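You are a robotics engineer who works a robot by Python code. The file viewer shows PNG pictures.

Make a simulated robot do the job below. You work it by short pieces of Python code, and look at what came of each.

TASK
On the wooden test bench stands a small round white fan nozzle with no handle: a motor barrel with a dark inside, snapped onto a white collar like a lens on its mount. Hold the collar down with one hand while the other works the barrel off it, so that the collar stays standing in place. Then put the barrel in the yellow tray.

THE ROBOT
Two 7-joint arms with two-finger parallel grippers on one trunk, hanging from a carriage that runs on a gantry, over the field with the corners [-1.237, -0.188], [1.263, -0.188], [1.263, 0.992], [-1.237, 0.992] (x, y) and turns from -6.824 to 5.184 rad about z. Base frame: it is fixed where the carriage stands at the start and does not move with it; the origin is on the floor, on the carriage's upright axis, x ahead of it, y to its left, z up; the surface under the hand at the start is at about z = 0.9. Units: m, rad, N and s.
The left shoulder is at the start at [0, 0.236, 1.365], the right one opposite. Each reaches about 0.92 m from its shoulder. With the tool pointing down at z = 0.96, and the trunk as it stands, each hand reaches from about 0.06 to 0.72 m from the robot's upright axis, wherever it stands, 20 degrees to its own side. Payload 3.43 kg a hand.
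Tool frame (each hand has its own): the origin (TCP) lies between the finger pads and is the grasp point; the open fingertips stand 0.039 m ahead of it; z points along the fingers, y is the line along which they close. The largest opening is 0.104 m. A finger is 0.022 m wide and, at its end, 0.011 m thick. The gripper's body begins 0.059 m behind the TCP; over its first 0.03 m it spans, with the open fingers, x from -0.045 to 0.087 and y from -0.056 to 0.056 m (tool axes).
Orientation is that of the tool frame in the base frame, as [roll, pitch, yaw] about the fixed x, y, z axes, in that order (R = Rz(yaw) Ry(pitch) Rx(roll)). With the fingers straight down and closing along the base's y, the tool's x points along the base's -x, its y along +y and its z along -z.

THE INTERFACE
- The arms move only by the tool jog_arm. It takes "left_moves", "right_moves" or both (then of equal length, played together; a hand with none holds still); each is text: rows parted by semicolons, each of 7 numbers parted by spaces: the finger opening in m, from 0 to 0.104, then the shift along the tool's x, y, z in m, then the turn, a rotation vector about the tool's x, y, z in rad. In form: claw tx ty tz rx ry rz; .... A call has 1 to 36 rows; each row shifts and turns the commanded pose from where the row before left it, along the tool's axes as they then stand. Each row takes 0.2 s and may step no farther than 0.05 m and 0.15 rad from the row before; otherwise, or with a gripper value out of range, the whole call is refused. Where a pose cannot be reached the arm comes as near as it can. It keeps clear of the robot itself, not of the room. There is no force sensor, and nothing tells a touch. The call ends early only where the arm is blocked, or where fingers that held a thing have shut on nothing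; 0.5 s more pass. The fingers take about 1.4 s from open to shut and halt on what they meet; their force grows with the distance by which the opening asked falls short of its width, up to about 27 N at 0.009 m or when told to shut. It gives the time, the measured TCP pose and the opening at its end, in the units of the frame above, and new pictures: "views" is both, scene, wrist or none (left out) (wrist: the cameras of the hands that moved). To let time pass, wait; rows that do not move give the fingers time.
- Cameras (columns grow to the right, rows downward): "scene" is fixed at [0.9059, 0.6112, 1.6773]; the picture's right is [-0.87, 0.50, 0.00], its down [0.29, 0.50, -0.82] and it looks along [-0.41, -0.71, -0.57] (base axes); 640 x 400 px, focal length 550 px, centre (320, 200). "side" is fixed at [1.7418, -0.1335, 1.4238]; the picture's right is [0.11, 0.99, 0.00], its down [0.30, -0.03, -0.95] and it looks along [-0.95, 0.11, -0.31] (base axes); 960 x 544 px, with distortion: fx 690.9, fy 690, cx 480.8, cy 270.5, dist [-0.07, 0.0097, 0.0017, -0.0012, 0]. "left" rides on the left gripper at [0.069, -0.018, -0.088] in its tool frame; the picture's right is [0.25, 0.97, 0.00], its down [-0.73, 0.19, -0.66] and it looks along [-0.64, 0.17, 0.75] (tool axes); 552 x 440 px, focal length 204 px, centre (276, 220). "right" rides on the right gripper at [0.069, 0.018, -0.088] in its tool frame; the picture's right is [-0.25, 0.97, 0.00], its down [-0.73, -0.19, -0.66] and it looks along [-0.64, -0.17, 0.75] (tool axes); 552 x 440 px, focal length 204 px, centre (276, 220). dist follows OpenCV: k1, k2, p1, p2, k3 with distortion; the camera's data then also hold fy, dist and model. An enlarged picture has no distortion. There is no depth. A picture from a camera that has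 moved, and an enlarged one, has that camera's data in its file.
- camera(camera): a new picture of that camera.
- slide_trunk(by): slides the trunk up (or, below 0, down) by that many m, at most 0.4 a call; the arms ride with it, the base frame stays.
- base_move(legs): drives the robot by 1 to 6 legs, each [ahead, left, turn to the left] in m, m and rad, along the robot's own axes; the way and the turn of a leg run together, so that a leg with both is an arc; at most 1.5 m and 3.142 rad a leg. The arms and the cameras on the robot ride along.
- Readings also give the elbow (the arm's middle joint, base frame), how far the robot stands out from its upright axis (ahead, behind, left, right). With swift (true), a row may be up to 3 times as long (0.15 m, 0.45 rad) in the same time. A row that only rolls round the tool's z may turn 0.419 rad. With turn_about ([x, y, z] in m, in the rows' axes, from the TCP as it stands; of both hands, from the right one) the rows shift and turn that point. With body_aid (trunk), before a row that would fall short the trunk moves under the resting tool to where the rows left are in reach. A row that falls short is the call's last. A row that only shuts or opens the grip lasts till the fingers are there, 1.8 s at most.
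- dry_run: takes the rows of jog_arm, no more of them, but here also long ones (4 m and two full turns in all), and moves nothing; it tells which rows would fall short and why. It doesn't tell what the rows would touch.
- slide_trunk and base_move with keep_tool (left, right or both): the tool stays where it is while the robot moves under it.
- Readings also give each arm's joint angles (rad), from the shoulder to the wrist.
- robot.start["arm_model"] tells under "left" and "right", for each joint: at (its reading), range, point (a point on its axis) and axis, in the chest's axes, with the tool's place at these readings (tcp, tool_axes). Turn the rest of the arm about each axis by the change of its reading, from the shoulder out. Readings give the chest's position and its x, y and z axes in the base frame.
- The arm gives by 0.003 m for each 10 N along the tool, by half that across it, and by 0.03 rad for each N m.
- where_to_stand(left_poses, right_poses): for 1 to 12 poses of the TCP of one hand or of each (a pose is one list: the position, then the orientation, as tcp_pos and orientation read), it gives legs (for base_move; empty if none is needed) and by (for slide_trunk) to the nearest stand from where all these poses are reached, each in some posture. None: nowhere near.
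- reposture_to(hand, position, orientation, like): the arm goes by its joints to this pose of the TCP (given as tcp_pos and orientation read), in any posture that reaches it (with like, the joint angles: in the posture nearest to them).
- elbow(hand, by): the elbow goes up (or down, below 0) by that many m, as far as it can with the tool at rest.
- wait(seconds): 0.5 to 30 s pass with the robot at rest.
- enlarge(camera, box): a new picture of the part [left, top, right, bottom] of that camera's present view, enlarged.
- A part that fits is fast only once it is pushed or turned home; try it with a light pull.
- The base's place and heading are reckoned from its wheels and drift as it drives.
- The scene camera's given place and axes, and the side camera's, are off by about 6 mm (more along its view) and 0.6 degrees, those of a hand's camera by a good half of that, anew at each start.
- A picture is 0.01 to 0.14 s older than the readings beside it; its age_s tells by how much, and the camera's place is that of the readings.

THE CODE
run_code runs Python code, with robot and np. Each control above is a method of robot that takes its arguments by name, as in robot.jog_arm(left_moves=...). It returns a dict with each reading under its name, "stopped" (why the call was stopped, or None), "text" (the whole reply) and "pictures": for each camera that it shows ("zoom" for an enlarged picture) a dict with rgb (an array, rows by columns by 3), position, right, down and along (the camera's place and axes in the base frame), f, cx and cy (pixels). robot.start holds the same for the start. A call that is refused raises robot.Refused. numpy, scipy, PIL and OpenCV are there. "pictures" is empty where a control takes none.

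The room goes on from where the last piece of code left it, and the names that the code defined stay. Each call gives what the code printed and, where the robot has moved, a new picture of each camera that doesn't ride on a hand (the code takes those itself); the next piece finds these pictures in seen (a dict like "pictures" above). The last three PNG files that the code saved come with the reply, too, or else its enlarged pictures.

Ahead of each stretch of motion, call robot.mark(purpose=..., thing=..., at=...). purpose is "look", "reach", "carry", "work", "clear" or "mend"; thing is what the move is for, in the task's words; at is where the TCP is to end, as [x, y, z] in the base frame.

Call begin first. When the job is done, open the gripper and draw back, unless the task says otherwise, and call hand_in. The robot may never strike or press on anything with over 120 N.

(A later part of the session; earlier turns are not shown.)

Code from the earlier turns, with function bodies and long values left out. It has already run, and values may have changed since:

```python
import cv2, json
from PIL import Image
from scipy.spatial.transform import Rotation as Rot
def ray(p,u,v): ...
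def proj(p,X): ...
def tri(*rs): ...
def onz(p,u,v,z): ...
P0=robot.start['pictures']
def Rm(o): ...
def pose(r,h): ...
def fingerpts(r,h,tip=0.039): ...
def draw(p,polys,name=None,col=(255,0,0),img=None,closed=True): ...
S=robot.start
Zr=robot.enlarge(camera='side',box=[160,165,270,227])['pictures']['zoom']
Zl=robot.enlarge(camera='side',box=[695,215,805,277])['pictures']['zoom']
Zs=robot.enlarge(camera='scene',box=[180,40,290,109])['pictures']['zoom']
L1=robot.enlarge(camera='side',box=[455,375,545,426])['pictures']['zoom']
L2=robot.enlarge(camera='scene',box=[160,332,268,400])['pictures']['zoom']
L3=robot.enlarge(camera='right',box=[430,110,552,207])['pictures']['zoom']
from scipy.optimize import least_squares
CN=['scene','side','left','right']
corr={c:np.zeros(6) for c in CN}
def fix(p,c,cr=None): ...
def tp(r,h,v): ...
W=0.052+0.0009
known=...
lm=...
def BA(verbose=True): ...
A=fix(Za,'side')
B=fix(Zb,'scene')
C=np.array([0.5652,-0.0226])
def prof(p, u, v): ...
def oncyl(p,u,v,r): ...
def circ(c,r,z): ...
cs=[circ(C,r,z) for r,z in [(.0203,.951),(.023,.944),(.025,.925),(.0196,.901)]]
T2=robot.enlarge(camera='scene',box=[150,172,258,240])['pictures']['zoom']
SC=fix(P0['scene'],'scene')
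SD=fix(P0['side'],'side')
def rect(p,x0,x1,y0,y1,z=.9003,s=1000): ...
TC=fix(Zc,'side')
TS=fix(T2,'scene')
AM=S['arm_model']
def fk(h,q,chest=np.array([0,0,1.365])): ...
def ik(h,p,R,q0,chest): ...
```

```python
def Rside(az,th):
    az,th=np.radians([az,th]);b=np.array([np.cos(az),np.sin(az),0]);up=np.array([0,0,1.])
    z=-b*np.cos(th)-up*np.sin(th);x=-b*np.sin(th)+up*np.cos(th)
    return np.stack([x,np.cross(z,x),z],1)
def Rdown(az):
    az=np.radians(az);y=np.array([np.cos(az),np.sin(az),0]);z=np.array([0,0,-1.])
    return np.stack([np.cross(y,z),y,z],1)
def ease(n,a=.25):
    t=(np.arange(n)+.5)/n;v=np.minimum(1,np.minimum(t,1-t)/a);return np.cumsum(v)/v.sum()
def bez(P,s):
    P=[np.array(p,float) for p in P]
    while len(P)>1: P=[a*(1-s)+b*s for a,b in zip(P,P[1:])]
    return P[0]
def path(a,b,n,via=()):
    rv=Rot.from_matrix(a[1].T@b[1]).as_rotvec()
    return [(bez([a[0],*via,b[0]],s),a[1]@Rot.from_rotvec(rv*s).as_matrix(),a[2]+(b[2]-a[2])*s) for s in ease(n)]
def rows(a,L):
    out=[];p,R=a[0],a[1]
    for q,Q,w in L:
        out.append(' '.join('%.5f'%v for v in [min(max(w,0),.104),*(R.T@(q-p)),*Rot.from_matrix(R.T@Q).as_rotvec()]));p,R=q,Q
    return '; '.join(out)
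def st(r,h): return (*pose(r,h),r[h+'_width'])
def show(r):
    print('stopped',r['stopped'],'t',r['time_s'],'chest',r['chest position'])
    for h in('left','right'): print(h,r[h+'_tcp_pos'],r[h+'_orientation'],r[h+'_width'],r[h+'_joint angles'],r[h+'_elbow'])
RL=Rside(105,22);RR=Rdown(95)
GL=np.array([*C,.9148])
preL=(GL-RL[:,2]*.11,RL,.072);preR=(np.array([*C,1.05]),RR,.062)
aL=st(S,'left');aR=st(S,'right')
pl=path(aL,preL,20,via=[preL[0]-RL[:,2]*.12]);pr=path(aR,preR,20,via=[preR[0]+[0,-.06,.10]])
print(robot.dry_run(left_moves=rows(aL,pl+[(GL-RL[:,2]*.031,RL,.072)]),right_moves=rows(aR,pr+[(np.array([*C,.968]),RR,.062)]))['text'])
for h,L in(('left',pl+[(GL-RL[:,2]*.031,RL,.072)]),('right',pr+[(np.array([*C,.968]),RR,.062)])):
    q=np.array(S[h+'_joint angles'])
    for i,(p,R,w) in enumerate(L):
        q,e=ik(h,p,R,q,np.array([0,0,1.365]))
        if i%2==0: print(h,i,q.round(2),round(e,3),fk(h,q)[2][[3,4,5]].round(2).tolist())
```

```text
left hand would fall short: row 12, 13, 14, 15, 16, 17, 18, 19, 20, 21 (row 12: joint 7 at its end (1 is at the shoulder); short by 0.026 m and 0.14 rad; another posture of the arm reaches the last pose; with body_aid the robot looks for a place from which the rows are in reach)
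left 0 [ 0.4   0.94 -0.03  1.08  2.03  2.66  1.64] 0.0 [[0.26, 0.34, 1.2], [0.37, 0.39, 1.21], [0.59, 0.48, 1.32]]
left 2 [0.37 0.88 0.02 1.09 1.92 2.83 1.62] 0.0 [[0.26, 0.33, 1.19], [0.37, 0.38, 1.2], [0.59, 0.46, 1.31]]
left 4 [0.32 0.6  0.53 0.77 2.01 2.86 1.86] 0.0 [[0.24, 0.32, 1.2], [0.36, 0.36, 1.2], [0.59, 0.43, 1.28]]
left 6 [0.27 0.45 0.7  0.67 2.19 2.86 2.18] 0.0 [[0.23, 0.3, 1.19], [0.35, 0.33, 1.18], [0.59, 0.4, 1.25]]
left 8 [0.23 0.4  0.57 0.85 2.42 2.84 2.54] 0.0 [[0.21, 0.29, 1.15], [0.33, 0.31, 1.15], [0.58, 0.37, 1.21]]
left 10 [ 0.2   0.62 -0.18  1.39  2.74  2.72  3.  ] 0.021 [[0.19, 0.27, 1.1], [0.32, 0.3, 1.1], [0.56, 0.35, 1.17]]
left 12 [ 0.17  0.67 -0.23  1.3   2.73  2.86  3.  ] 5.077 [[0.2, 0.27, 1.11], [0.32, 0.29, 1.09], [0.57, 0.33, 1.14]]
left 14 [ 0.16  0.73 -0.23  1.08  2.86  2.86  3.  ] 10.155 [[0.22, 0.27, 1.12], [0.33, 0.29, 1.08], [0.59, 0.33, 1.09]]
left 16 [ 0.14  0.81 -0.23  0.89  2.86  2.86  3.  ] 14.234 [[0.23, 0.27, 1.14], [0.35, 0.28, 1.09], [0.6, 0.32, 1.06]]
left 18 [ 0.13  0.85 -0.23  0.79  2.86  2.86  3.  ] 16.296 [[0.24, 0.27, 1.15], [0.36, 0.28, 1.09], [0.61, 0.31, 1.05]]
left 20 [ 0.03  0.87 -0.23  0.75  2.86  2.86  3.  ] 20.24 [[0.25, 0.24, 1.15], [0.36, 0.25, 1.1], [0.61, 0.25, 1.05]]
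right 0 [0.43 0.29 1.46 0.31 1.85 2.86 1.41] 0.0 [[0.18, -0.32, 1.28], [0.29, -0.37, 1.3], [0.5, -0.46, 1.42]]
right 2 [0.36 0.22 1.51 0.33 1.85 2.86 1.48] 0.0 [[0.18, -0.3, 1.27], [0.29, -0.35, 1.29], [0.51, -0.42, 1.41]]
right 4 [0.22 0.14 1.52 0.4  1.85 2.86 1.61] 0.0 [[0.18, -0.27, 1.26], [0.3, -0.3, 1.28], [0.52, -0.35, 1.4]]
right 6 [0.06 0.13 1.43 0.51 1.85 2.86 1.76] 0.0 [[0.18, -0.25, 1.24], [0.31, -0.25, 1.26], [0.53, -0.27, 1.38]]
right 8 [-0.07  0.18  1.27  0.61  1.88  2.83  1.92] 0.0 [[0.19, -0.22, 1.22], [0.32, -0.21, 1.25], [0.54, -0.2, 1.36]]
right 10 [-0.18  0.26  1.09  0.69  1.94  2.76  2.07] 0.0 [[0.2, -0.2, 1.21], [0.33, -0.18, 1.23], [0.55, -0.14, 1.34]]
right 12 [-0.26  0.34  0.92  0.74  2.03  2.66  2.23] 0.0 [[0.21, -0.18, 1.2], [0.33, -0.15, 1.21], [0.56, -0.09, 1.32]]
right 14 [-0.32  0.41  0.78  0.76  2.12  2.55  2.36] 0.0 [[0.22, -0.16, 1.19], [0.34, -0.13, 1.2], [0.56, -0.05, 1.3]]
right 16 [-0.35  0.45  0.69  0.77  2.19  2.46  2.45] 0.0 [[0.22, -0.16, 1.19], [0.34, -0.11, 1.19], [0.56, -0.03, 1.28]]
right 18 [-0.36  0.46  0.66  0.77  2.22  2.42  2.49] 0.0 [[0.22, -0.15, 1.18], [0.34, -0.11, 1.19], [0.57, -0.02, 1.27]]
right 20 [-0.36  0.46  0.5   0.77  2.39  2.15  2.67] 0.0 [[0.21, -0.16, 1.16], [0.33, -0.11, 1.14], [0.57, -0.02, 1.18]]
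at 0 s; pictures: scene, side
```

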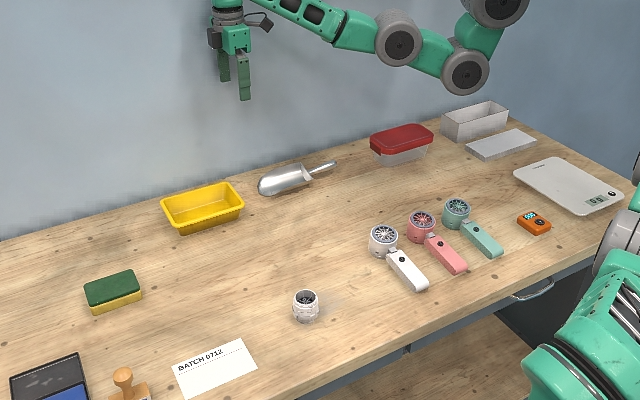

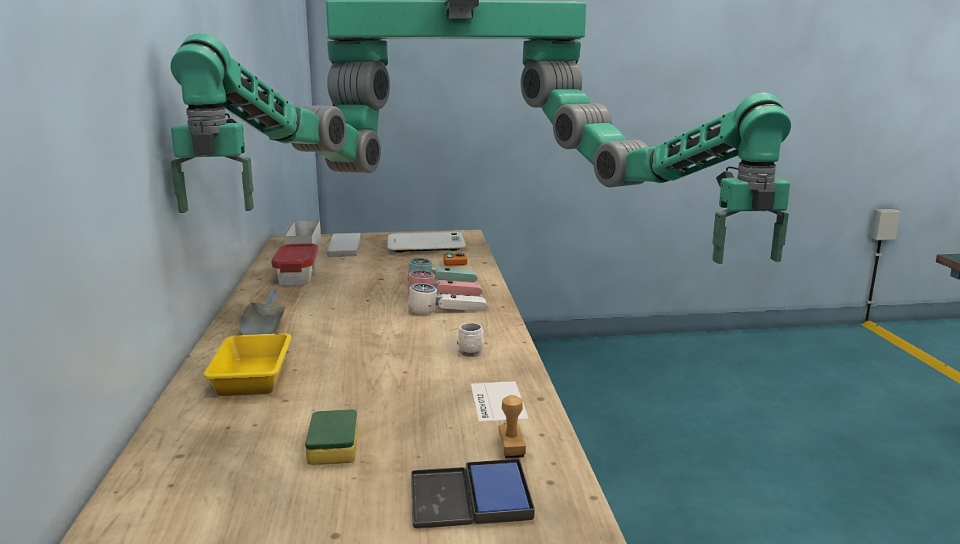

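```python
rng=np.random.default_rng(0)
def sols(h,p,R,chest,n=25):
    lo,hi=np.array(AM[h]['range']).T;out=[]
    for _ in range(n):
        q0=np.r_[0,.5,.3,.9,rng.uniform(lo[4:],hi[4:])]
        q,e=ik(h,p,R,q0,chest)
        if e<.05:
            q,e=ik(h,p,R,np.r_[q[0],.5,.3,.9,q[4:]],chest)
            if not any(np.abs(q[4:]-o[4:]).max()<.6 for o in out): out.append(q)
    return out
for dz in (0,-.12):
  for az in (90,105,135,165,195):
    R=Rside(az,22)
    print('L',dz,az,[q.round(2).tolist() for q in sols('left',GL-R[:,2]*.04,R,np.array([0,0,1.365+dz]),14)])
for az in (195,225,255,285):
    R=Rside(az,22)
    print('R',az,[q.round(2).tolist() for q in sols('right',GL-R[:,2]*.04,R,np.array([0,0,1.365]),14)])
```

```text
L 0 90 [[-0.04, 0.47, 0.19, 0.72, 1.75, -1.76, 1.96], [-0.04, 0.48, 0.17, 0.74, -2.49, 1.77, -2.27]]
L 0 105 [[-0.06, 0.17, 0.28, 1.04, 1.62, -1.47, 2.05], [-0.06, 0.18, 0.27, 1.05, -2.38, 1.48, -1.95]]
L 0 135 [[-0.23, -0.17, 0.32, 1.42, 1.13, -0.77, 2.3], [-0.23, -0.17, 0.31, 1.42, -2.41, 0.77, -1.24]]
L 0 165 [[-0.53, -0.23, 0.31, 1.49, -0.45, -0.53, -2.37], [-0.53, -0.23, 0.31, 1.48, 2.42, 0.53, 0.5]]
L 0 195 [[-0.76, 0.02, 0.3, 1.22, 1.65, 1.23, 1.04], [-0.76, 0.02, 0.3, 1.22, -0.81, -1.23, -1.42]]
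L -0.12 90 [[-0.04, 0.35, 0.34, 1.03, -2.59, 1.94, -2.05], [-0.04, 0.34, 0.36, 1.01, 1.81, -1.94, 2.35]]
L -0.12 105 [[-0.06, 0.11, 0.39, 1.29, -2.52, 1.64, -1.72], [-0.06, 0.11, 0.4, 1.29, 1.61, -1.64, 2.4]]
L -0.12 135 [[-0.23, -0.21, 0.42, 1.65, -2.72, 1.02, -1.0], [-0.23, -0.2, 0.41, 1.66, 0.97, -1.02, 2.69]]
L -0.12 165 [[-0.53, -0.25, 0.4, 1.73, 2.54, 0.86, 0.16], [-0.53, -0.25, 0.4, 1.73, -0.15, -0.86, -2.53]]
L -0.12 195 [[-0.76, -0.02, 0.41, 1.45, -0.61, -1.41, -1.65], [-0.76, -0.02, 0.4, 1.46, 1.72, 1.41, 0.68]]
R 195 [[-0.42, -0.42, 0.57, 1.38, -0.31, -0.44, -2.58], [-0.42, -0.3, 0.33, 1.54, 2.64, 0.47, 0.3]]
R 225 [[-0.12, -0.2, 0.31, 1.45, 1.23, -0.88, 2.24], [-0.12, -0.2, 0.32, 1.44, -2.37, 0.88, -1.37]]
R 255 [[0.03, 0.17, 0.27, 1.05, -2.42, 1.58, -2.02], [0.03, 0.17, 0.27, 1.05, 1.66, -1.58, 2.06]]
R 285 []
at 0 s; pictures: none, as the robot has not moved
```

```python
RL=Rside(165,22);RR=Rdown(157)
preL=(GL-RL[:,2]*.105+[0,0,.008],RL,.072);preR=(np.array([*C,1.05]),RR,.062)
N=26
pl=path(aL,preL,N,via=[preL[0]+[-.02,.10,.09]]);pr=path(aR,preR,N,via=[preR[0]+[0,-.06,.10]])
print(Rot.from_matrix(RL@aL[1].T).as_rotvec())
print(robot.dry_run(left_moves=rows(aL,pl+[(GL-RL[:,2]*.031,RL,.072)]),right_moves=rows(aR,pr+[(np.array([*C,.968]),RR,.062)]))['text'])
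for h,L in(('left',pl+[(GL-RL[:,2]*.031,RL,.072)]),('right',pr+[(np.array([*C,.968]),RR,.062)])):
    q=np.array(S[h+'_joint angles'])
    for i,(p,R,w) in enumerate(L):
        q,e=ik(h,p,R,q,np.array([0,0,1.365]))
        if i%2==0: print(h,i,p.round(2),q.round(2),round(e,3),fk(h,q)[2][[3,4,5]].round(2).tolist())
```

```text
[-1.63276071  0.21102679  2.4203909 ]
left hand would fall short: row 11, 12, 13, 14, 15, 16, 17, 18, 19, 20, 21, 22, 23, 24, 25, 26, 27 (row 11: joint 7 at its end (1 is at the shoulder); short by 0.019 m and 0.087 rad; another posture of the arm reaches the last pose; with body_aid the robot looks for a place from which the rows are in reach)
left 0 [0.59 0.48 1.11] [ 0.4   0.94 -0.03  1.09  2.03  2.66  1.64] 0.0 [[0.26, 0.35, 1.2], [0.37, 0.39, 1.22], [0.59, 0.48, 1.32]]
left 2 [0.58 0.46 1.1 ] [0.38 0.87 0.02 1.14 1.95 2.8  1.62] 0.0 [[0.25, 0.34, 1.19], [0.37, 0.38, 1.21], [0.58, 0.47, 1.32]]
left 4 [0.56 0.41 1.1 ] [0.36 0.57 0.49 0.95 2.01 2.86 1.8 ] 0.0 [[0.23, 0.32, 1.18], [0.35, 0.37, 1.2], [0.56, 0.45, 1.31]]
left 6 [0.54 0.35 1.08] [0.32 0.32 0.71 0.99 2.19 2.86 2.15] 0.0 [[0.2, 0.3, 1.16], [0.32, 0.34, 1.18], [0.54, 0.41, 1.29]]
left 8 [0.52 0.28 1.07] [0.28 0.22 0.53 1.33 2.46 2.77 2.63] 0.0 [[0.16, 0.28, 1.11], [0.28, 0.32, 1.14], [0.5, 0.38, 1.26]]
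left 10 [0.5  0.23 1.06] [ 0.23  0.46 -0.23  1.9   2.63  2.73  3.  ] 1.937 [[0.14, 0.27, 1.07], [0.26, 0.3, 1.1], [0.47, 0.35, 1.24]]
left 12 [0.49 0.17 1.04] [ 0.2   0.43 -0.23  1.91  2.58  2.86  3.  ] 7.933 [[0.13, 0.26, 1.07], [0.25, 0.29, 1.1], [0.47, 0.33, 1.23]]
left 14 [0.48 0.13 1.03] [ 0.19  0.4  -0.23  1.86  2.68  2.86  3.  ] 14.616 [[0.12, 0.26, 1.06], [0.25, 0.28, 1.08], [0.47, 0.33, 1.2]]
left 16 [0.47 0.09 1.01] [ 0.21  0.38 -0.23  1.76  2.82  2.86  3.  ] 21.091 [[0.12, 0.26, 1.06], [0.24, 0.29, 1.07], [0.48, 0.34, 1.15]]
left 18 [0.47 0.05 1.  ] [ 0.21  0.5  -0.45  1.76  2.86  2.86  3.  ] 27.226 [[0.12, 0.26, 1.06], [0.24, 0.29, 1.05], [0.49, 0.34, 1.11]]
left 20 [0.47 0.03 0.98] [ 0.2   0.53 -0.45  1.64  2.86  2.86  3.  ] 32.736 [[0.13, 0.26, 1.07], [0.25, 0.29, 1.05], [0.5, 0.34, 1.08]]
left 22 [0.47 0.01 0.97] [ 0.19  0.56 -0.45  1.52  2.86  2.86  3.  ] 36.289 [[0.14, 0.26, 1.07], [0.26, 0.29, 1.04], [0.51, 0.34, 1.06]]
left 24 [0.47 0.   0.96] [ 0.19  0.6  -0.45  1.44  2.86  2.86  3.  ] 38.019 [[0.15, 0.26, 1.08], [0.27, 0.29, 1.04], [0.52, 0.34, 1.04]]
left 26 [ 0.54 -0.02  0.93] [ 0.13  0.78 -0.23  0.83  2.86  2.86  3.  ] 39.342 [[0.23, 0.27, 1.13], [0.34, 0.28, 1.07], [0.59, 0.31, 1.03]]
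right 0 [ 0.5  -0.47  1.21] [0.43 0.29 1.46 0.31 1.85 2.86 1.41] 0.0 [[0.18, -0.32, 1.28], [0.29, -0.37, 1.3], [0.5, -0.47, 1.42]]
right 2 [ 0.5  -0.44  1.2 ] [0.39 0.25 1.49 0.32 1.85 2.86 1.41] 0.0 [[0.18, -0.31, 1.27], [0.29, -0.36, 1.3], [0.5, -0.44, 1.42]]
right 4 [ 0.51 -0.4   1.2 ] [0.31 0.19 1.52 0.35 1.85 2.86 1.42] 0.0 [[0.18, -0.29, 1.27], [0.29, -0.33, 1.29], [0.51, -0.4, 1.41]]
right 6 [ 0.52 -0.33  1.18] [0.18 0.13 1.52 0.41 1.86 2.85 1.45] 0.0 [[0.18, -0.27, 1.25], [0.3, -0.29, 1.28], [0.52, -0.33, 1.4]]
right 8 [ 0.53 -0.27  1.17] [0.06 0.12 1.46 0.47 1.89 2.82 1.48] 0.0 [[0.18, -0.25, 1.24], [0.3, -0.26, 1.27], [0.53, -0.27, 1.38]]
right 10 [ 0.54 -0.21  1.15] [-0.04  0.15  1.37  0.52  1.93  2.77  1.51] 0.0 [[0.19, -0.23, 1.23], [0.31, -0.22, 1.25], [0.54, -0.21, 1.37]]
right 12 [ 0.55 -0.16  1.14] [-0.13  0.2   1.27  0.55  1.99  2.7   1.54] 0.0 [[0.19, -0.21, 1.23], [0.32, -0.19, 1.24], [0.55, -0.16, 1.35]]
right 14 [ 0.55 -0.12  1.12] [-0.2   0.25  1.16  0.57  2.06  2.62  1.56] 0.0 [[0.2, -0.19, 1.22], [0.32, -0.17, 1.23], [0.55, -0.12, 1.34]]
right 16 [ 0.56 -0.09  1.11] [-0.26  0.31  1.07  0.57  2.13  2.54  1.56] 0.0 [[0.21, -0.18, 1.22], [0.33, -0.15, 1.23], [0.56, -0.09, 1.32]]
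right 18 [ 0.56 -0.06  1.09] [-0.31  0.35  0.98  0.57  2.19  2.45  1.55] 0.0 [[0.21, -0.17, 1.21], [0.33, -0.13, 1.22], [0.56, -0.06, 1.3]]
right 20 [ 0.56 -0.04  1.07] [-0.34  0.39  0.92  0.56  2.25  2.38  1.53] 0.0 [[0.21, -0.16, 1.21], [0.33, -0.12, 1.21], [0.56, -0.04, 1.28]]
right 22 [ 0.57 -0.03  1.06] [-0.35  0.4   0.88  0.55  2.28  2.33  1.51] 0.0 [[0.22, -0.16, 1.21], [0.33, -0.11, 1.2], [0.57, -0.03, 1.27]]
right 24 [ 0.57 -0.02  1.05] [-0.36  0.41  0.87  0.55  2.3   2.31  1.49] 0.0 [[0.22, -0.15, 1.21], [0.33, -0.11, 1.2], [0.57, -0.02, 1.27]]
right 26 [ 0.57 -0.02  0.97] [-0.36  0.41  0.71  0.57  2.44  2.07  1.63] 0.0 [[0.21, -0.16, 1.18], [0.33, -0.11, 1.15], [0.57, -0.02, 1.18]]
at 0 s; pictures: scene, side
```

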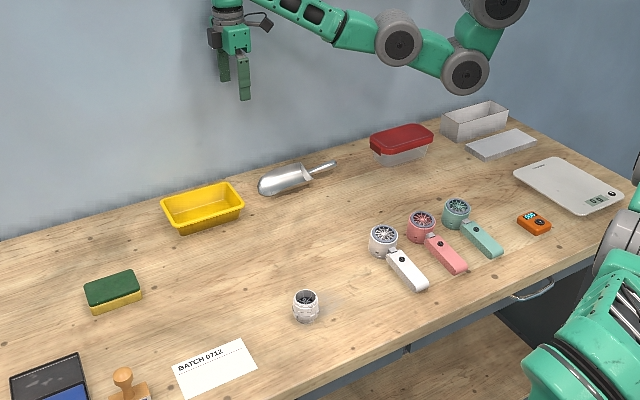

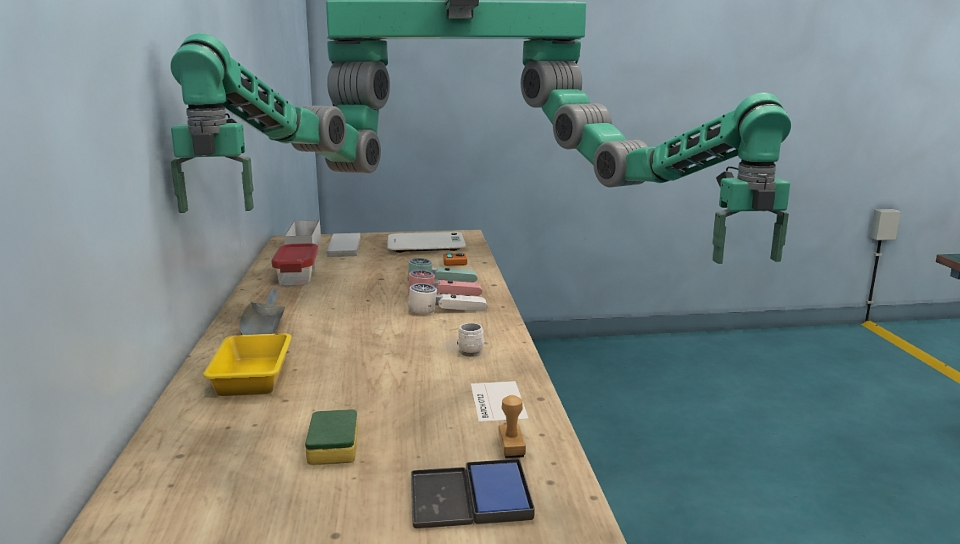

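```python
N=34
ss=ease(N,.18)
pl=[(bez([aL[0],preL[0]+[-.0,.10,.09],preL[0]],s),Rside(-195*s,90-68*s),.104-.032*s) for s in ss]
pr=path(aR,preR,N,via=[preR[0]+[0,-.06,.10]])
def mx(txt):
    a=np.array([[float(v) for v in r.split()] for r in txt.split(';')]);return np.linalg.norm(a[:,1:4],axis=1).max(),np.linalg.norm(a[:,4:],axis=1).max()
print(mx(rows(aL,pl)),mx(rows(aR,pr)))
print(robot.dry_run(left_moves=rows(aL,pl+[(GL-RL[:,2]*.031,RL,.072)]),right_moves=rows(aR,pr+[(np.array([*C,.968]),RR,.062)]))['text'])
for h,L in(('left',pl+[(GL-RL[:,2]*.031,RL,.072)]),):
    q=np.array(S[h+'_joint angles'])
    for i,(p,R,w) in enumerate(L):
        q,e=ik(h,p,R,q,np.array([0,0,1.365]))
        if i%2==0: print(h,i,p.round(2),q.round(2),round(e,3),fk(h,q)[2][[3,4,5]].round(2).tolist())
```

```text
(np.float64(0.026460810645178655), np.float64(0.12926688129602262)) (np.float64(0.026890580135058444), np.float64(0.04578001856705609))
every row is in reach
left 0 [0.59 0.48 1.11] [ 0.4   0.94 -0.03  1.08  2.03  2.66  1.62] 0.0 [[0.26, 0.35, 1.2], [0.37, 0.39, 1.22], [0.59, 0.48, 1.32]]
left 2 [0.58 0.47 1.1 ] [0.37 0.89 0.02 1.09 1.92 2.76 1.47] 0.0 [[0.26, 0.34, 1.19], [0.37, 0.38, 1.21], [0.59, 0.47, 1.32]]
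left 4 [0.57 0.43 1.1 ] [0.31 0.69 0.37 0.93 1.79 2.86 1.26] 0.0 [[0.25, 0.32, 1.19], [0.37, 0.36, 1.21], [0.59, 0.43, 1.31]]
left 6 [0.56 0.38 1.09] [0.22 0.48 0.75 0.71 1.72 2.86 1.09] 0.0 [[0.23, 0.29, 1.2], [0.36, 0.32, 1.21], [0.59, 0.37, 1.3]]
left 8 [0.54 0.34 1.08] [0.11 0.34 0.95 0.6  1.64 2.86 0.93] 0.0 [[0.22, 0.26, 1.2], [0.34, 0.27, 1.21], [0.59, 0.3, 1.29]]
left 10 [0.53 0.29 1.07] [-0.01  0.22  1.07  0.58  1.58  2.81  0.81] 0.0 [[0.2, 0.23, 1.2], [0.33, 0.23, 1.2], [0.57, 0.23, 1.28]]
left 12 [0.52 0.25 1.06] [-0.13  0.11  1.14  0.61  1.54  2.74  0.72] 0.0 [[0.18, 0.21, 1.19], [0.31, 0.2, 1.19], [0.55, 0.17, 1.26]]
left 14 [0.51 0.21 1.05] [-0.24  0.01  1.16  0.68  1.54  2.62  0.66] 0.0 [[0.16, 0.2, 1.17], [0.28, 0.17, 1.17], [0.52, 0.11, 1.24]]
left 16 [0.5  0.17 1.04] [-0.36 -0.09  1.15  0.78  1.56  2.48  0.64] 0.0 [[0.14, 0.19, 1.16], [0.25, 0.14, 1.15], [0.49, 0.05, 1.22]]
left 18 [0.49 0.14 1.03] [-0.46 -0.19  1.13  0.89  1.6   2.3   0.63] 0.0 [[0.11, 0.18, 1.14], [0.22, 0.13, 1.14], [0.44, 0.02, 1.2]]
left 20 [0.49 0.11 1.02] [-0.55 -0.3   1.1   1.    1.66  2.09  0.65] 0.0 [[0.08, 0.19, 1.13], [0.19, 0.12, 1.12], [0.4, -0.01, 1.18]]
left 22 [0.48 0.08 1.01] [-0.62 -0.41  1.07  1.11  1.73  1.86  0.67] 0.0 [[0.05, 0.2, 1.11], [0.16, 0.12, 1.1], [0.36, -0.02, 1.15]]
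left 24 [0.48 0.06 1.  ] [-0.67 -0.51  1.03  1.22  1.82  1.59  0.7 ] 0.0 [[0.03, 0.22, 1.1], [0.12, 0.14, 1.08], [0.32, -0.02, 1.13]]
left 26 [0.47 0.04 0.99] [-0.68 -0.61  0.98  1.31  1.93  1.28  0.72] 0.0 [[0.0, 0.23, 1.09], [0.1, 0.16, 1.07], [0.3, -0.0, 1.1]]
left 28 [0.47 0.02 0.98] [-0.65 -0.68  0.93  1.37  2.06  0.94  0.72] 0.0 [[-0.02, 0.25, 1.09], [0.08, 0.18, 1.06], [0.28, 0.02, 1.07]]
left 30 [0.47 0.01 0.97] [-0.61 -0.71  0.9   1.38  2.2   0.69  0.68] 0.0 [[-0.03, 0.26, 1.09], [0.07, 0.19, 1.05], [0.28, 0.04, 1.05]]
left 32 [0.47 0.   0.96] [-0.58 -0.73  0.9   1.37  2.3   0.56  0.63] 0.0 [[-0.03, 0.26, 1.09], [0.06, 0.19, 1.05], [0.28, 0.05, 1.04]]
left 34 [ 0.54 -0.02  0.93] [-0.52 -0.42  0.8   1.1   2.33  0.44  0.65] 0.0 [[0.02, 0.22, 1.08], [0.12, 0.16, 1.03], [0.35, 0.04, 1.01]]
at 0 s; pictures: scene, side
```

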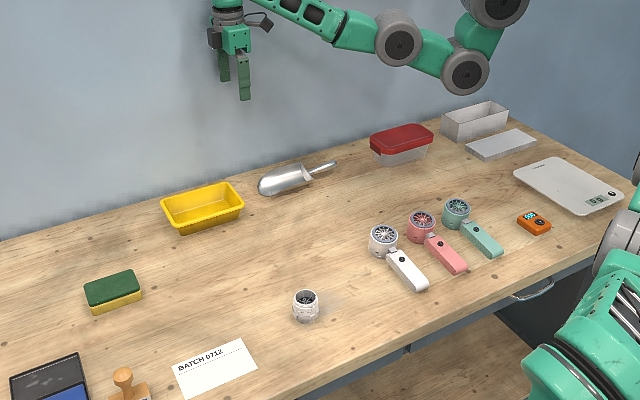

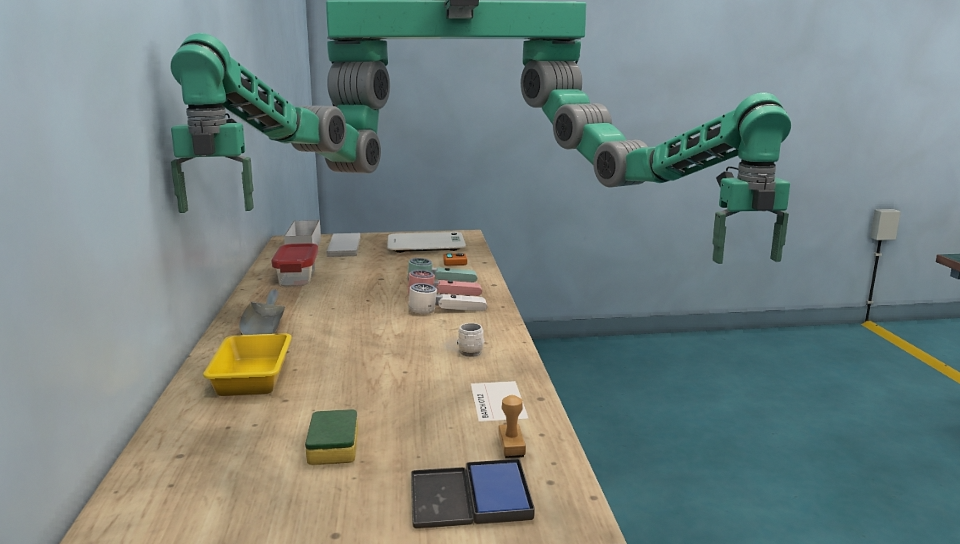

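```python
R1=Rside(165,90);sw=Rot.from_matrix(RL@R1.T).as_rotvec()
N=32;ss=ease(N,.18)
pl=[(bez([aL[0],preL[0]+[-.0,.10,.09],preL[0]],s),Rot.from_rotvec(sw*s).as_matrix()@Rside(-195*s,90),.104-.032*s) for s in ss]
pr=path(aR,preR,N,via=[preR[0]+[0,-.06,.10]])
print(mx(rows(aL,pl)),mx(rows(aR,pr)))
print(robot.dry_run(left_moves=rows(aL,pl+[(GL-RL[:,2]*.031,RL,.072)]),right_moves=rows(aR,pr+[(np.array([*C,.968]),RR,.062)]))['text'])
q={h:np.array(S[h+'_joint angles']) for h in('left','right')}
for i in range(N):
    ch={}
    for h,L in(('left',pl),('right',pr)):
        q[h],e=ik(h,L[i][0],L[i][1],q[h],np.array([0,0,1.365]));p,R,pts=fk(h,q[h]);pts=np.vstack([pts,p+R[:,2]*.06])
        ch[h]=np.vstack([np.linspace(a,b,10) for a,b in zip(pts,pts[1:])])
    if i%2: print(i,q['left'].round(2),fk('left',q['left'])[2][5].round(2),np.linalg.norm(ch['left'][:,None]-ch['right'][None],axis=2).min().round(3))
```

```text
(np.float64(0.02777630284973146), np.float64(0.13730045375016062)) (np.float64(0.028053279665664763), np.float64(0.04870002669403786))
every row is in reach
1 [ 0.39  0.9  -0.01  1.13  2.03  2.67  1.58] [0.58 0.48 1.32] 0.472
3 [0.36 0.77 0.05 1.26 2.01 2.73 1.44] [0.56 0.45 1.31] 0.472
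5 [0.31 0.6  0.1  1.44 2.05 2.74 1.29] [0.53 0.41 1.31] 0.472
7 [0.24 0.45 0.11 1.63 2.17 2.64 1.2 ] [0.5  0.36 1.29] 0.472
9 [0.17 0.33 0.1  1.79 2.31 2.49 1.14] [0.47 0.32 1.28] 0.472
11 [0.09 0.21 0.08 1.92 2.44 2.31 1.09] [0.44 0.28 1.26] 0.472
13 [0.01 0.11 0.06 2.02 2.55 2.11 1.02] [0.41 0.24 1.24] 0.418
15 [-0.08  0.03  0.04  2.09  2.63  1.91  0.94] [0.39 0.2  1.22] 0.34
17 [-0.17 -0.05  0.01  2.14  2.68  1.7   0.84] [0.36 0.17 1.2 ] 0.271
19 [-0.26 -0.11 -0.02  2.16  2.71  1.5   0.75] [0.34 0.15 1.17] 0.211
21 [-0.35 -0.15 -0.05  2.16  2.71  1.29  0.65] [0.32 0.12 1.15] 0.159
23 [-0.42 -0.18 -0.08  2.14  2.68  1.1   0.56] [0.31 0.1  1.12] 0.117
25 [-0.49 -0.19 -0.11  2.1   2.62  0.92  0.48] [0.29 0.08 1.09] 0.088
27 [-0.54 -0.18 -0.14  2.06  2.52  0.78  0.44] [0.28 0.06 1.06] 0.073
29 [-0.57 -0.18 -0.16  2.02  2.44  0.7   0.43] [0.28 0.06 1.05] 0.067
31 [-0.58 -0.17 -0.16  2.01  2.41  0.67  0.43] [0.28 0.05 1.04] 0.065
at 0 s; pictures: scene, side
```

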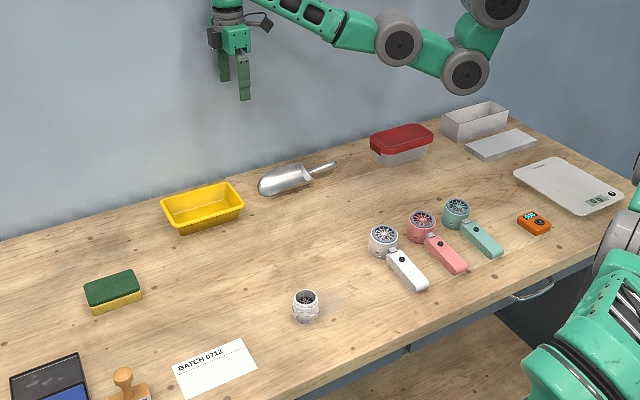

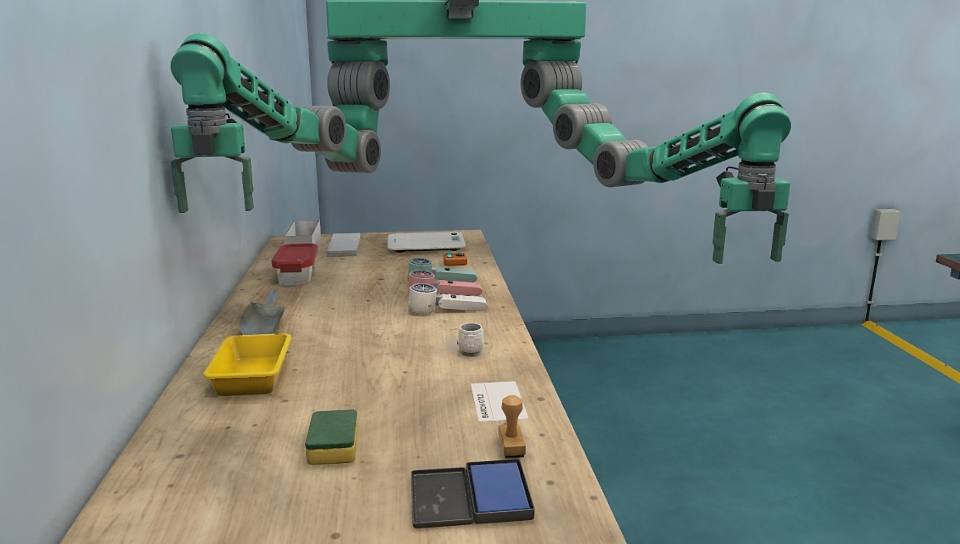

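```python
robot.mark(purpose='reach',thing='white collar (left hand) and motor barrel (right hand)',at=[float(v) for v in GL-RL[:,2]*.031])
r1=robot.jog_arm(left_moves=rows(aL,pl),right_moves=rows(aR,pr),views='wrist');show(r1)
print(preL[0],Rot.from_matrix(RL).as_euler('xyz'),preR[0],Rot.from_matrix(RR).as_euler('xyz'))
def wr(r,n='a.png'):
    im=np.hstack([r['pictures'][h]['rgb'] for h in('left','right') if h in r['pictures']])
    Image.fromarray(im).resize((int(im.shape[1]*1.5),660),Image.LANCZOS).save(n)
wr(r1)
D1=robot.enlarge(camera='side',box=[375,255,565,363])['pictures']['zoom']
E1=robot.enlarge(camera='scene',box=[250,215,430,328])['pictures']['zoom']
fp=fingerpts(r1,'left')+fingerpts(r1,'right')
draw(fix(D1,'side'),fp,'b.png');draw(fix(E1,'scene'),fp,'c.png')
```

```text
stopped None t 6.8 chest [0.0004, -0.0006, 1.3642]
left [0.4721, 0.0025, 0.9657] [3.142, -1.184, -0.261] 0.0724 [-0.578, -0.204, -0.094, 1.984, 2.421, 0.682, 0.414] [-0.0375, 0.2623, 1.0388]
right [0.5644, -0.022, 1.0482] [3.141, -0.002, -1.971] 0.0627 [-0.361, 0.394, 0.96, 0.44, 2.33, 2.253, 1.522] [0.2132, -0.1529, 1.2196]
[0.47116296 0.00259715 0.96213369] [ 3.14159265 -1.18682389 -0.26179939] [ 0.5652 -0.0226  1.05  ] [-3.14159265  0.         -1.97222205]
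at 7 s; pictures: scene, side, a.png, b.png, c.png
```

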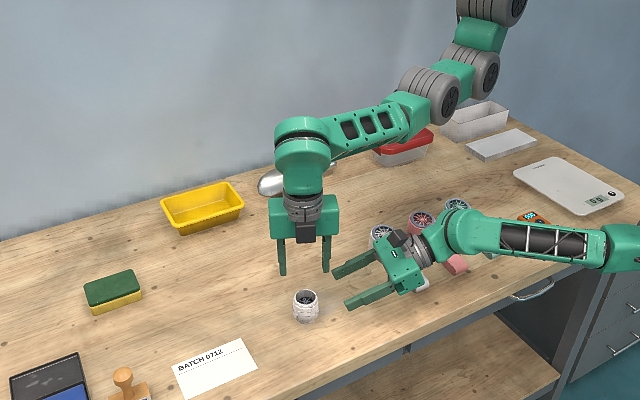

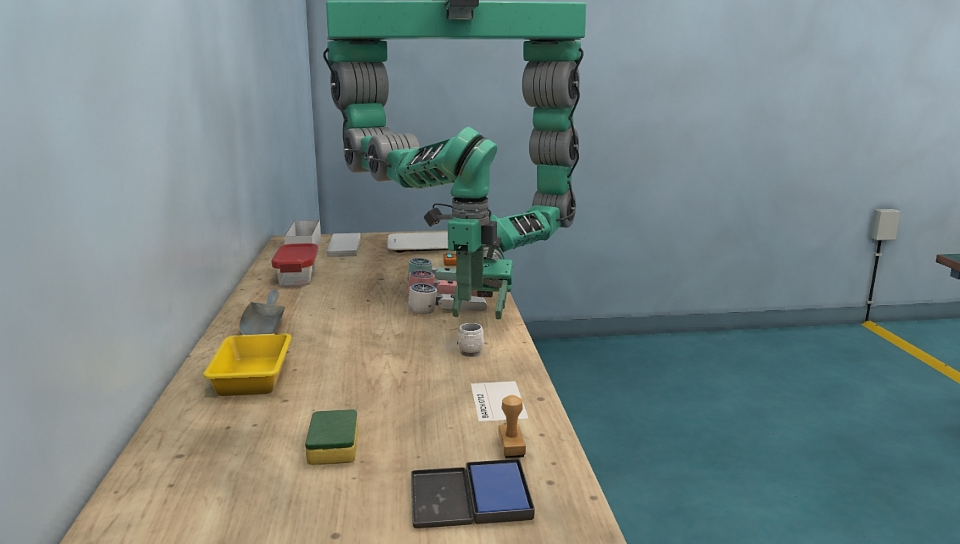

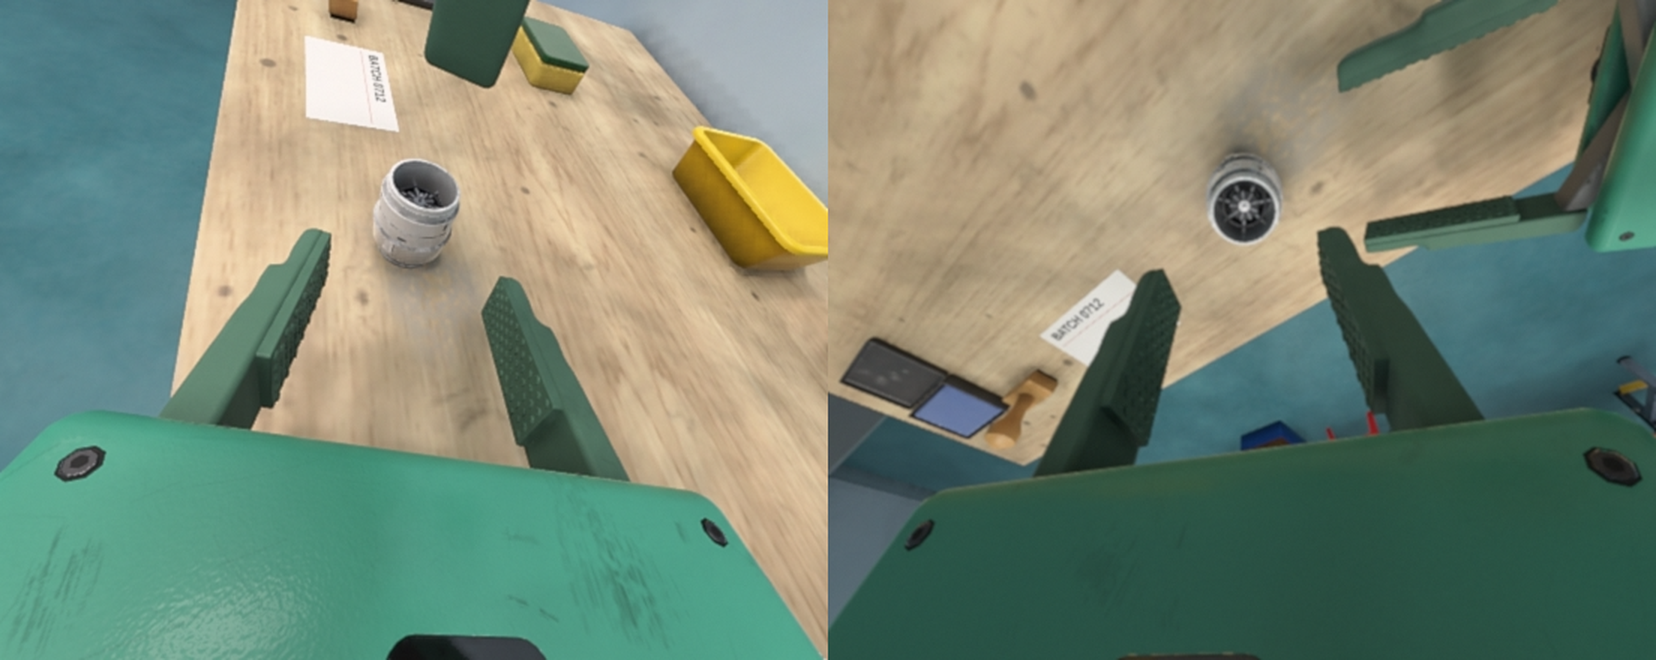

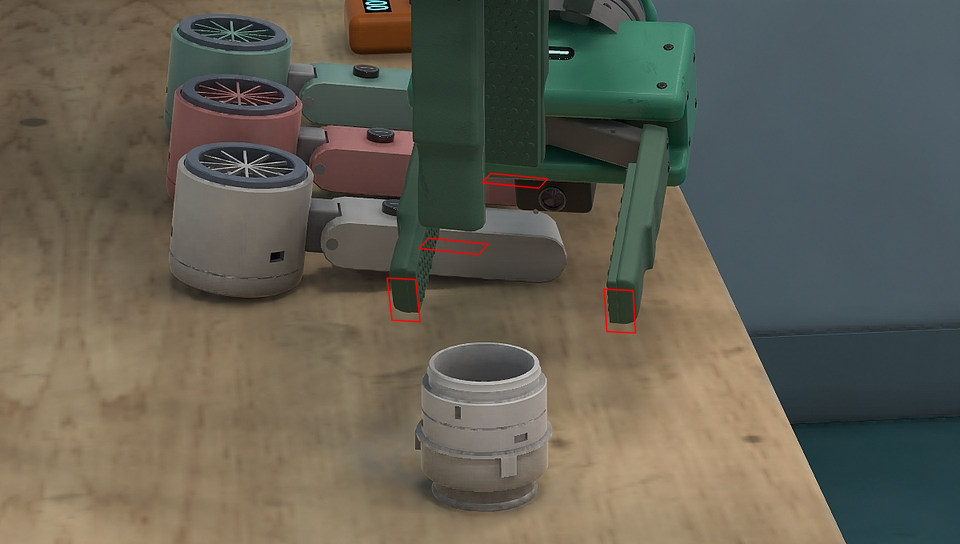

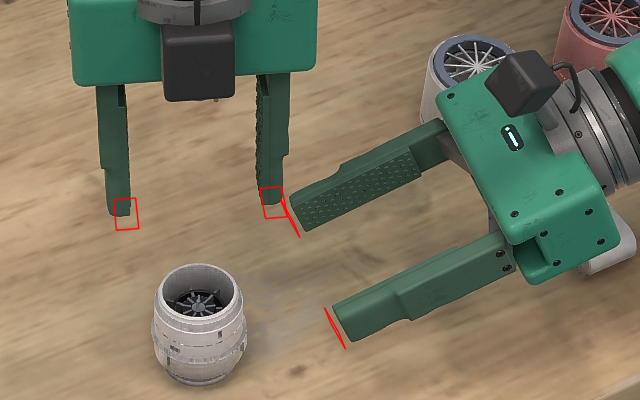

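```python
def tipz(w): return .039-(.104-w)/2*np.tan(np.radians(15))
def fbox(r,h,off=np.zeros(3)):
    p,R=pose(r,h);p=p+off;w=r[h+'_width']/2+.0009;t=tipz(r[h+'_width']);out=[]
    for s in(-1,1):
        out.append(np.array([p+R@np.array([x,s*y,t]) for x,y in [(-.011,w),(.011,w),(.011,w+.0101),(-.011,w+.0101)]]))
        out.append(np.array([p+R@np.array([x,s*w,z]) for x,z in [(-.011,t),(.011,t),(.011,t-.068),(-.011,t-.068)]]))
    return out
D2=robot.enlarge(camera='side',box=[435,278,520,326])['pictures']['zoom']
E2=robot.enlarge(camera='scene',box=[270,245,385,317])['pictures']['zoom']
fp=fbox(r1,'left')+fbox(r1,'right')
draw(fix(D2,'side'),fp,'a.png')
def up(p,k):
    q=dict(p);q['rgb']=cv2.resize(p['rgb'],None,fx=k,fy=k,interpolation=cv2.INTER_CUBIC);q['f']=p['f']*k;q['cx']=(p['cx']+.5)*k-.5;q['cy']=(p['cy']+.5)*k-.5;return q
draw(up(fix(E2,'scene'),2),fp,'b.png')
HL=robot.enlarge(camera='left',box=[170,80,380,247])['pictures']['zoom']
HR=robot.enlarge(camera='right',box=[190,30,410,205])['pictures']['zoom']
Image.fromarray(np.hstack([draw(up(fix(HL,'left'),1.5),fp+cs),draw(up(fix(HR,'right'),1.5),fp+cs)])).save('c.png')
```

```text
at 7 s; pictures: a.png, b.png, c.png
```

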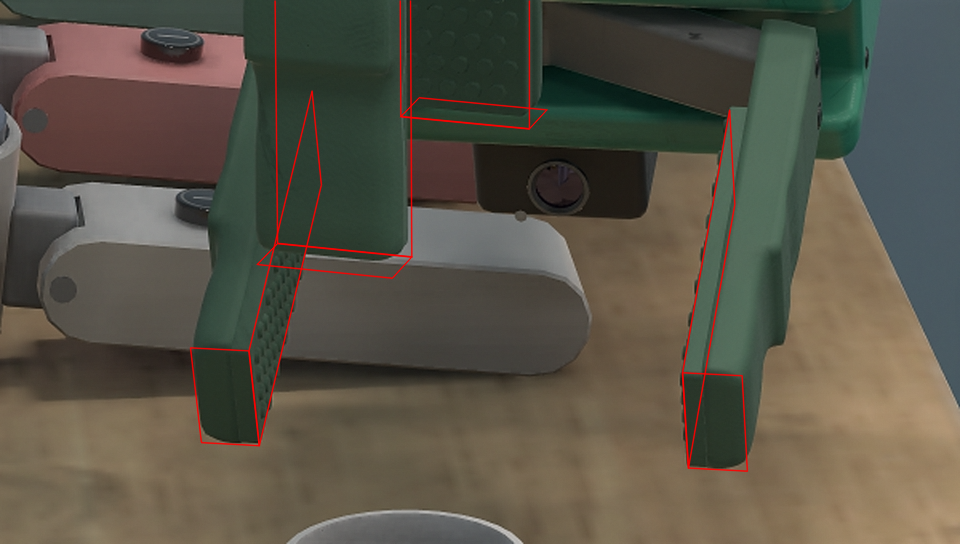

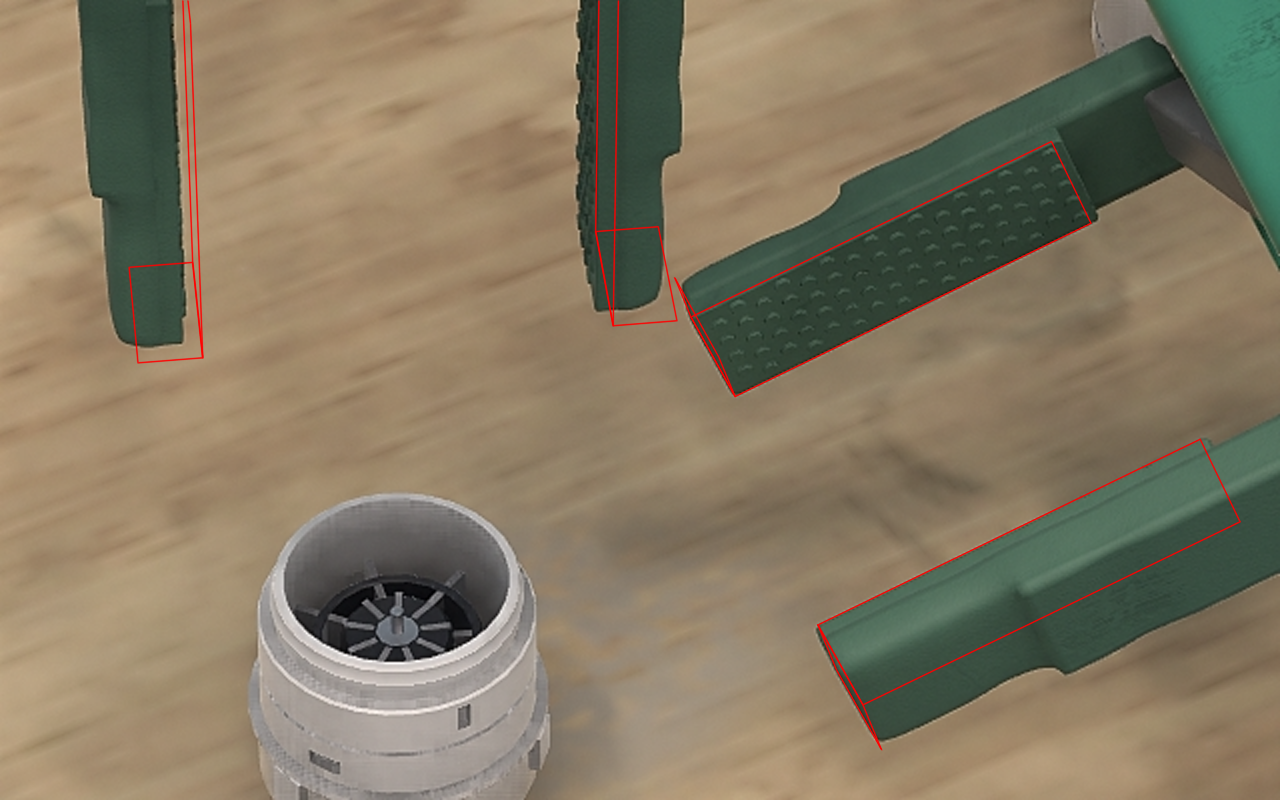

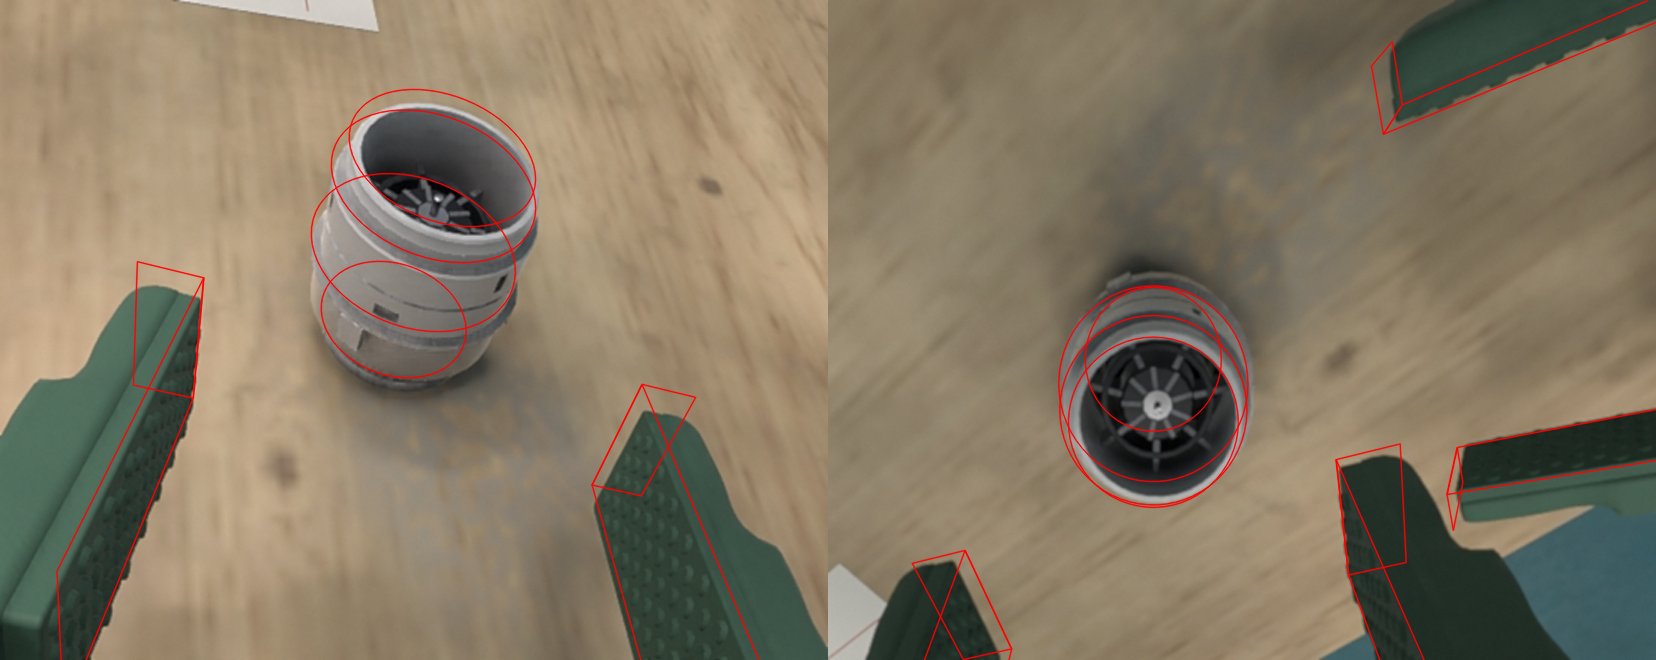

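```python
def crop(p,b,k):
    q=dict(p);q['rgb']=p['rgb'][b[1]:b[3],b[0]:b[2]].copy();q['cx']=p['cx']-b[0];q['cy']=p['cy']-b[1];return up(q,k)
ims=[]
for h in('left','right'):
    b=[120,120,440,300]
    ims.append(np.vstack([draw(crop(fix(r['pictures'][h],h),b,2.5),fbox(r,h)) for r in (S,r1)]))
Image.fromarray(np.hstack(ims)).save('a.png')
def bodybox(r,h,off=np.zeros(3)):
    p,R=pose(r,h);p=p+off
    return [np.array([p+R@np.array(v) for v in [(-.026,-.056,-.059),(.026,-.056,-.059),(.026,.056,-.059),(-.026,.056,-.059)]]),np.array([p+R@np.array(v) for v in [(-.045,-.016,-.059),(-.026,-.016,-.059),(-.026,.016,-.059),(-.045,.016,-.059)]])]
draw(fix(D1,'side'),bodybox(r1,'left'),'b.png');draw(up(fix(E1,'scene'),2),bodybox(r1,'left')+bodybox(r1,'right'),'c.png')
for h in('left','right'):
    for r in (S,r1):
        p,R=pose(r,h);print(h,R.T@(r['pictures'][h]['position']-p))
print(r1['text'])
```

```text
left [ 0.0686892  -0.01791833 -0.08976495]
left [ 0.06779434 -0.0175218  -0.08830699]
right [ 0.06910263  0.01817631 -0.08666175]
right [ 0.0690321   0.01728745 -0.08805188]
time_s: 6.8
left_tcp_pos: [0.4721, 0.0025, 0.9657]
left_orientation: [3.142, -1.184, -0.261]
left_width: 0.0724
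left_joint angles: [-0.578, -0.204, -0.094, 1.984, 2.421, 0.682, 0.414]
left_elbow: [-0.0375, 0.2623, 1.0388]
right_tcp_pos: [0.5644, -0.022, 1.0482]
right_orientation: [3.141, -0.002, -1.971]
right_width: 0.0627
right_joint angles: [-0.361, 0.394, 0.96, 0.44, 2.33, 2.253, 1.522]
right_elbow: [0.2132, -0.1529, 1.2196]
left joints allow a turn about the tool's z of: [3.316, -2.443]
right joints allow a turn about the tool's z of: [1.571, -4.538]
trunk travel left (down, up): [-0.378, 0.262]
robot x, y, heading: [-0.001, -0.0015, -0.003]
stands out: [0.626, 0.111, 0.334, 0.327]
chest position: [0.0004, -0.0006, 1.3642]
chest axes: [[1.0, 0.0, 0.0001], [0.0, 1.0, 0.0001], [-0.0001, -0.0001, 1.0]]
at 7 s; pictures: a.png, b.png, c.png
```

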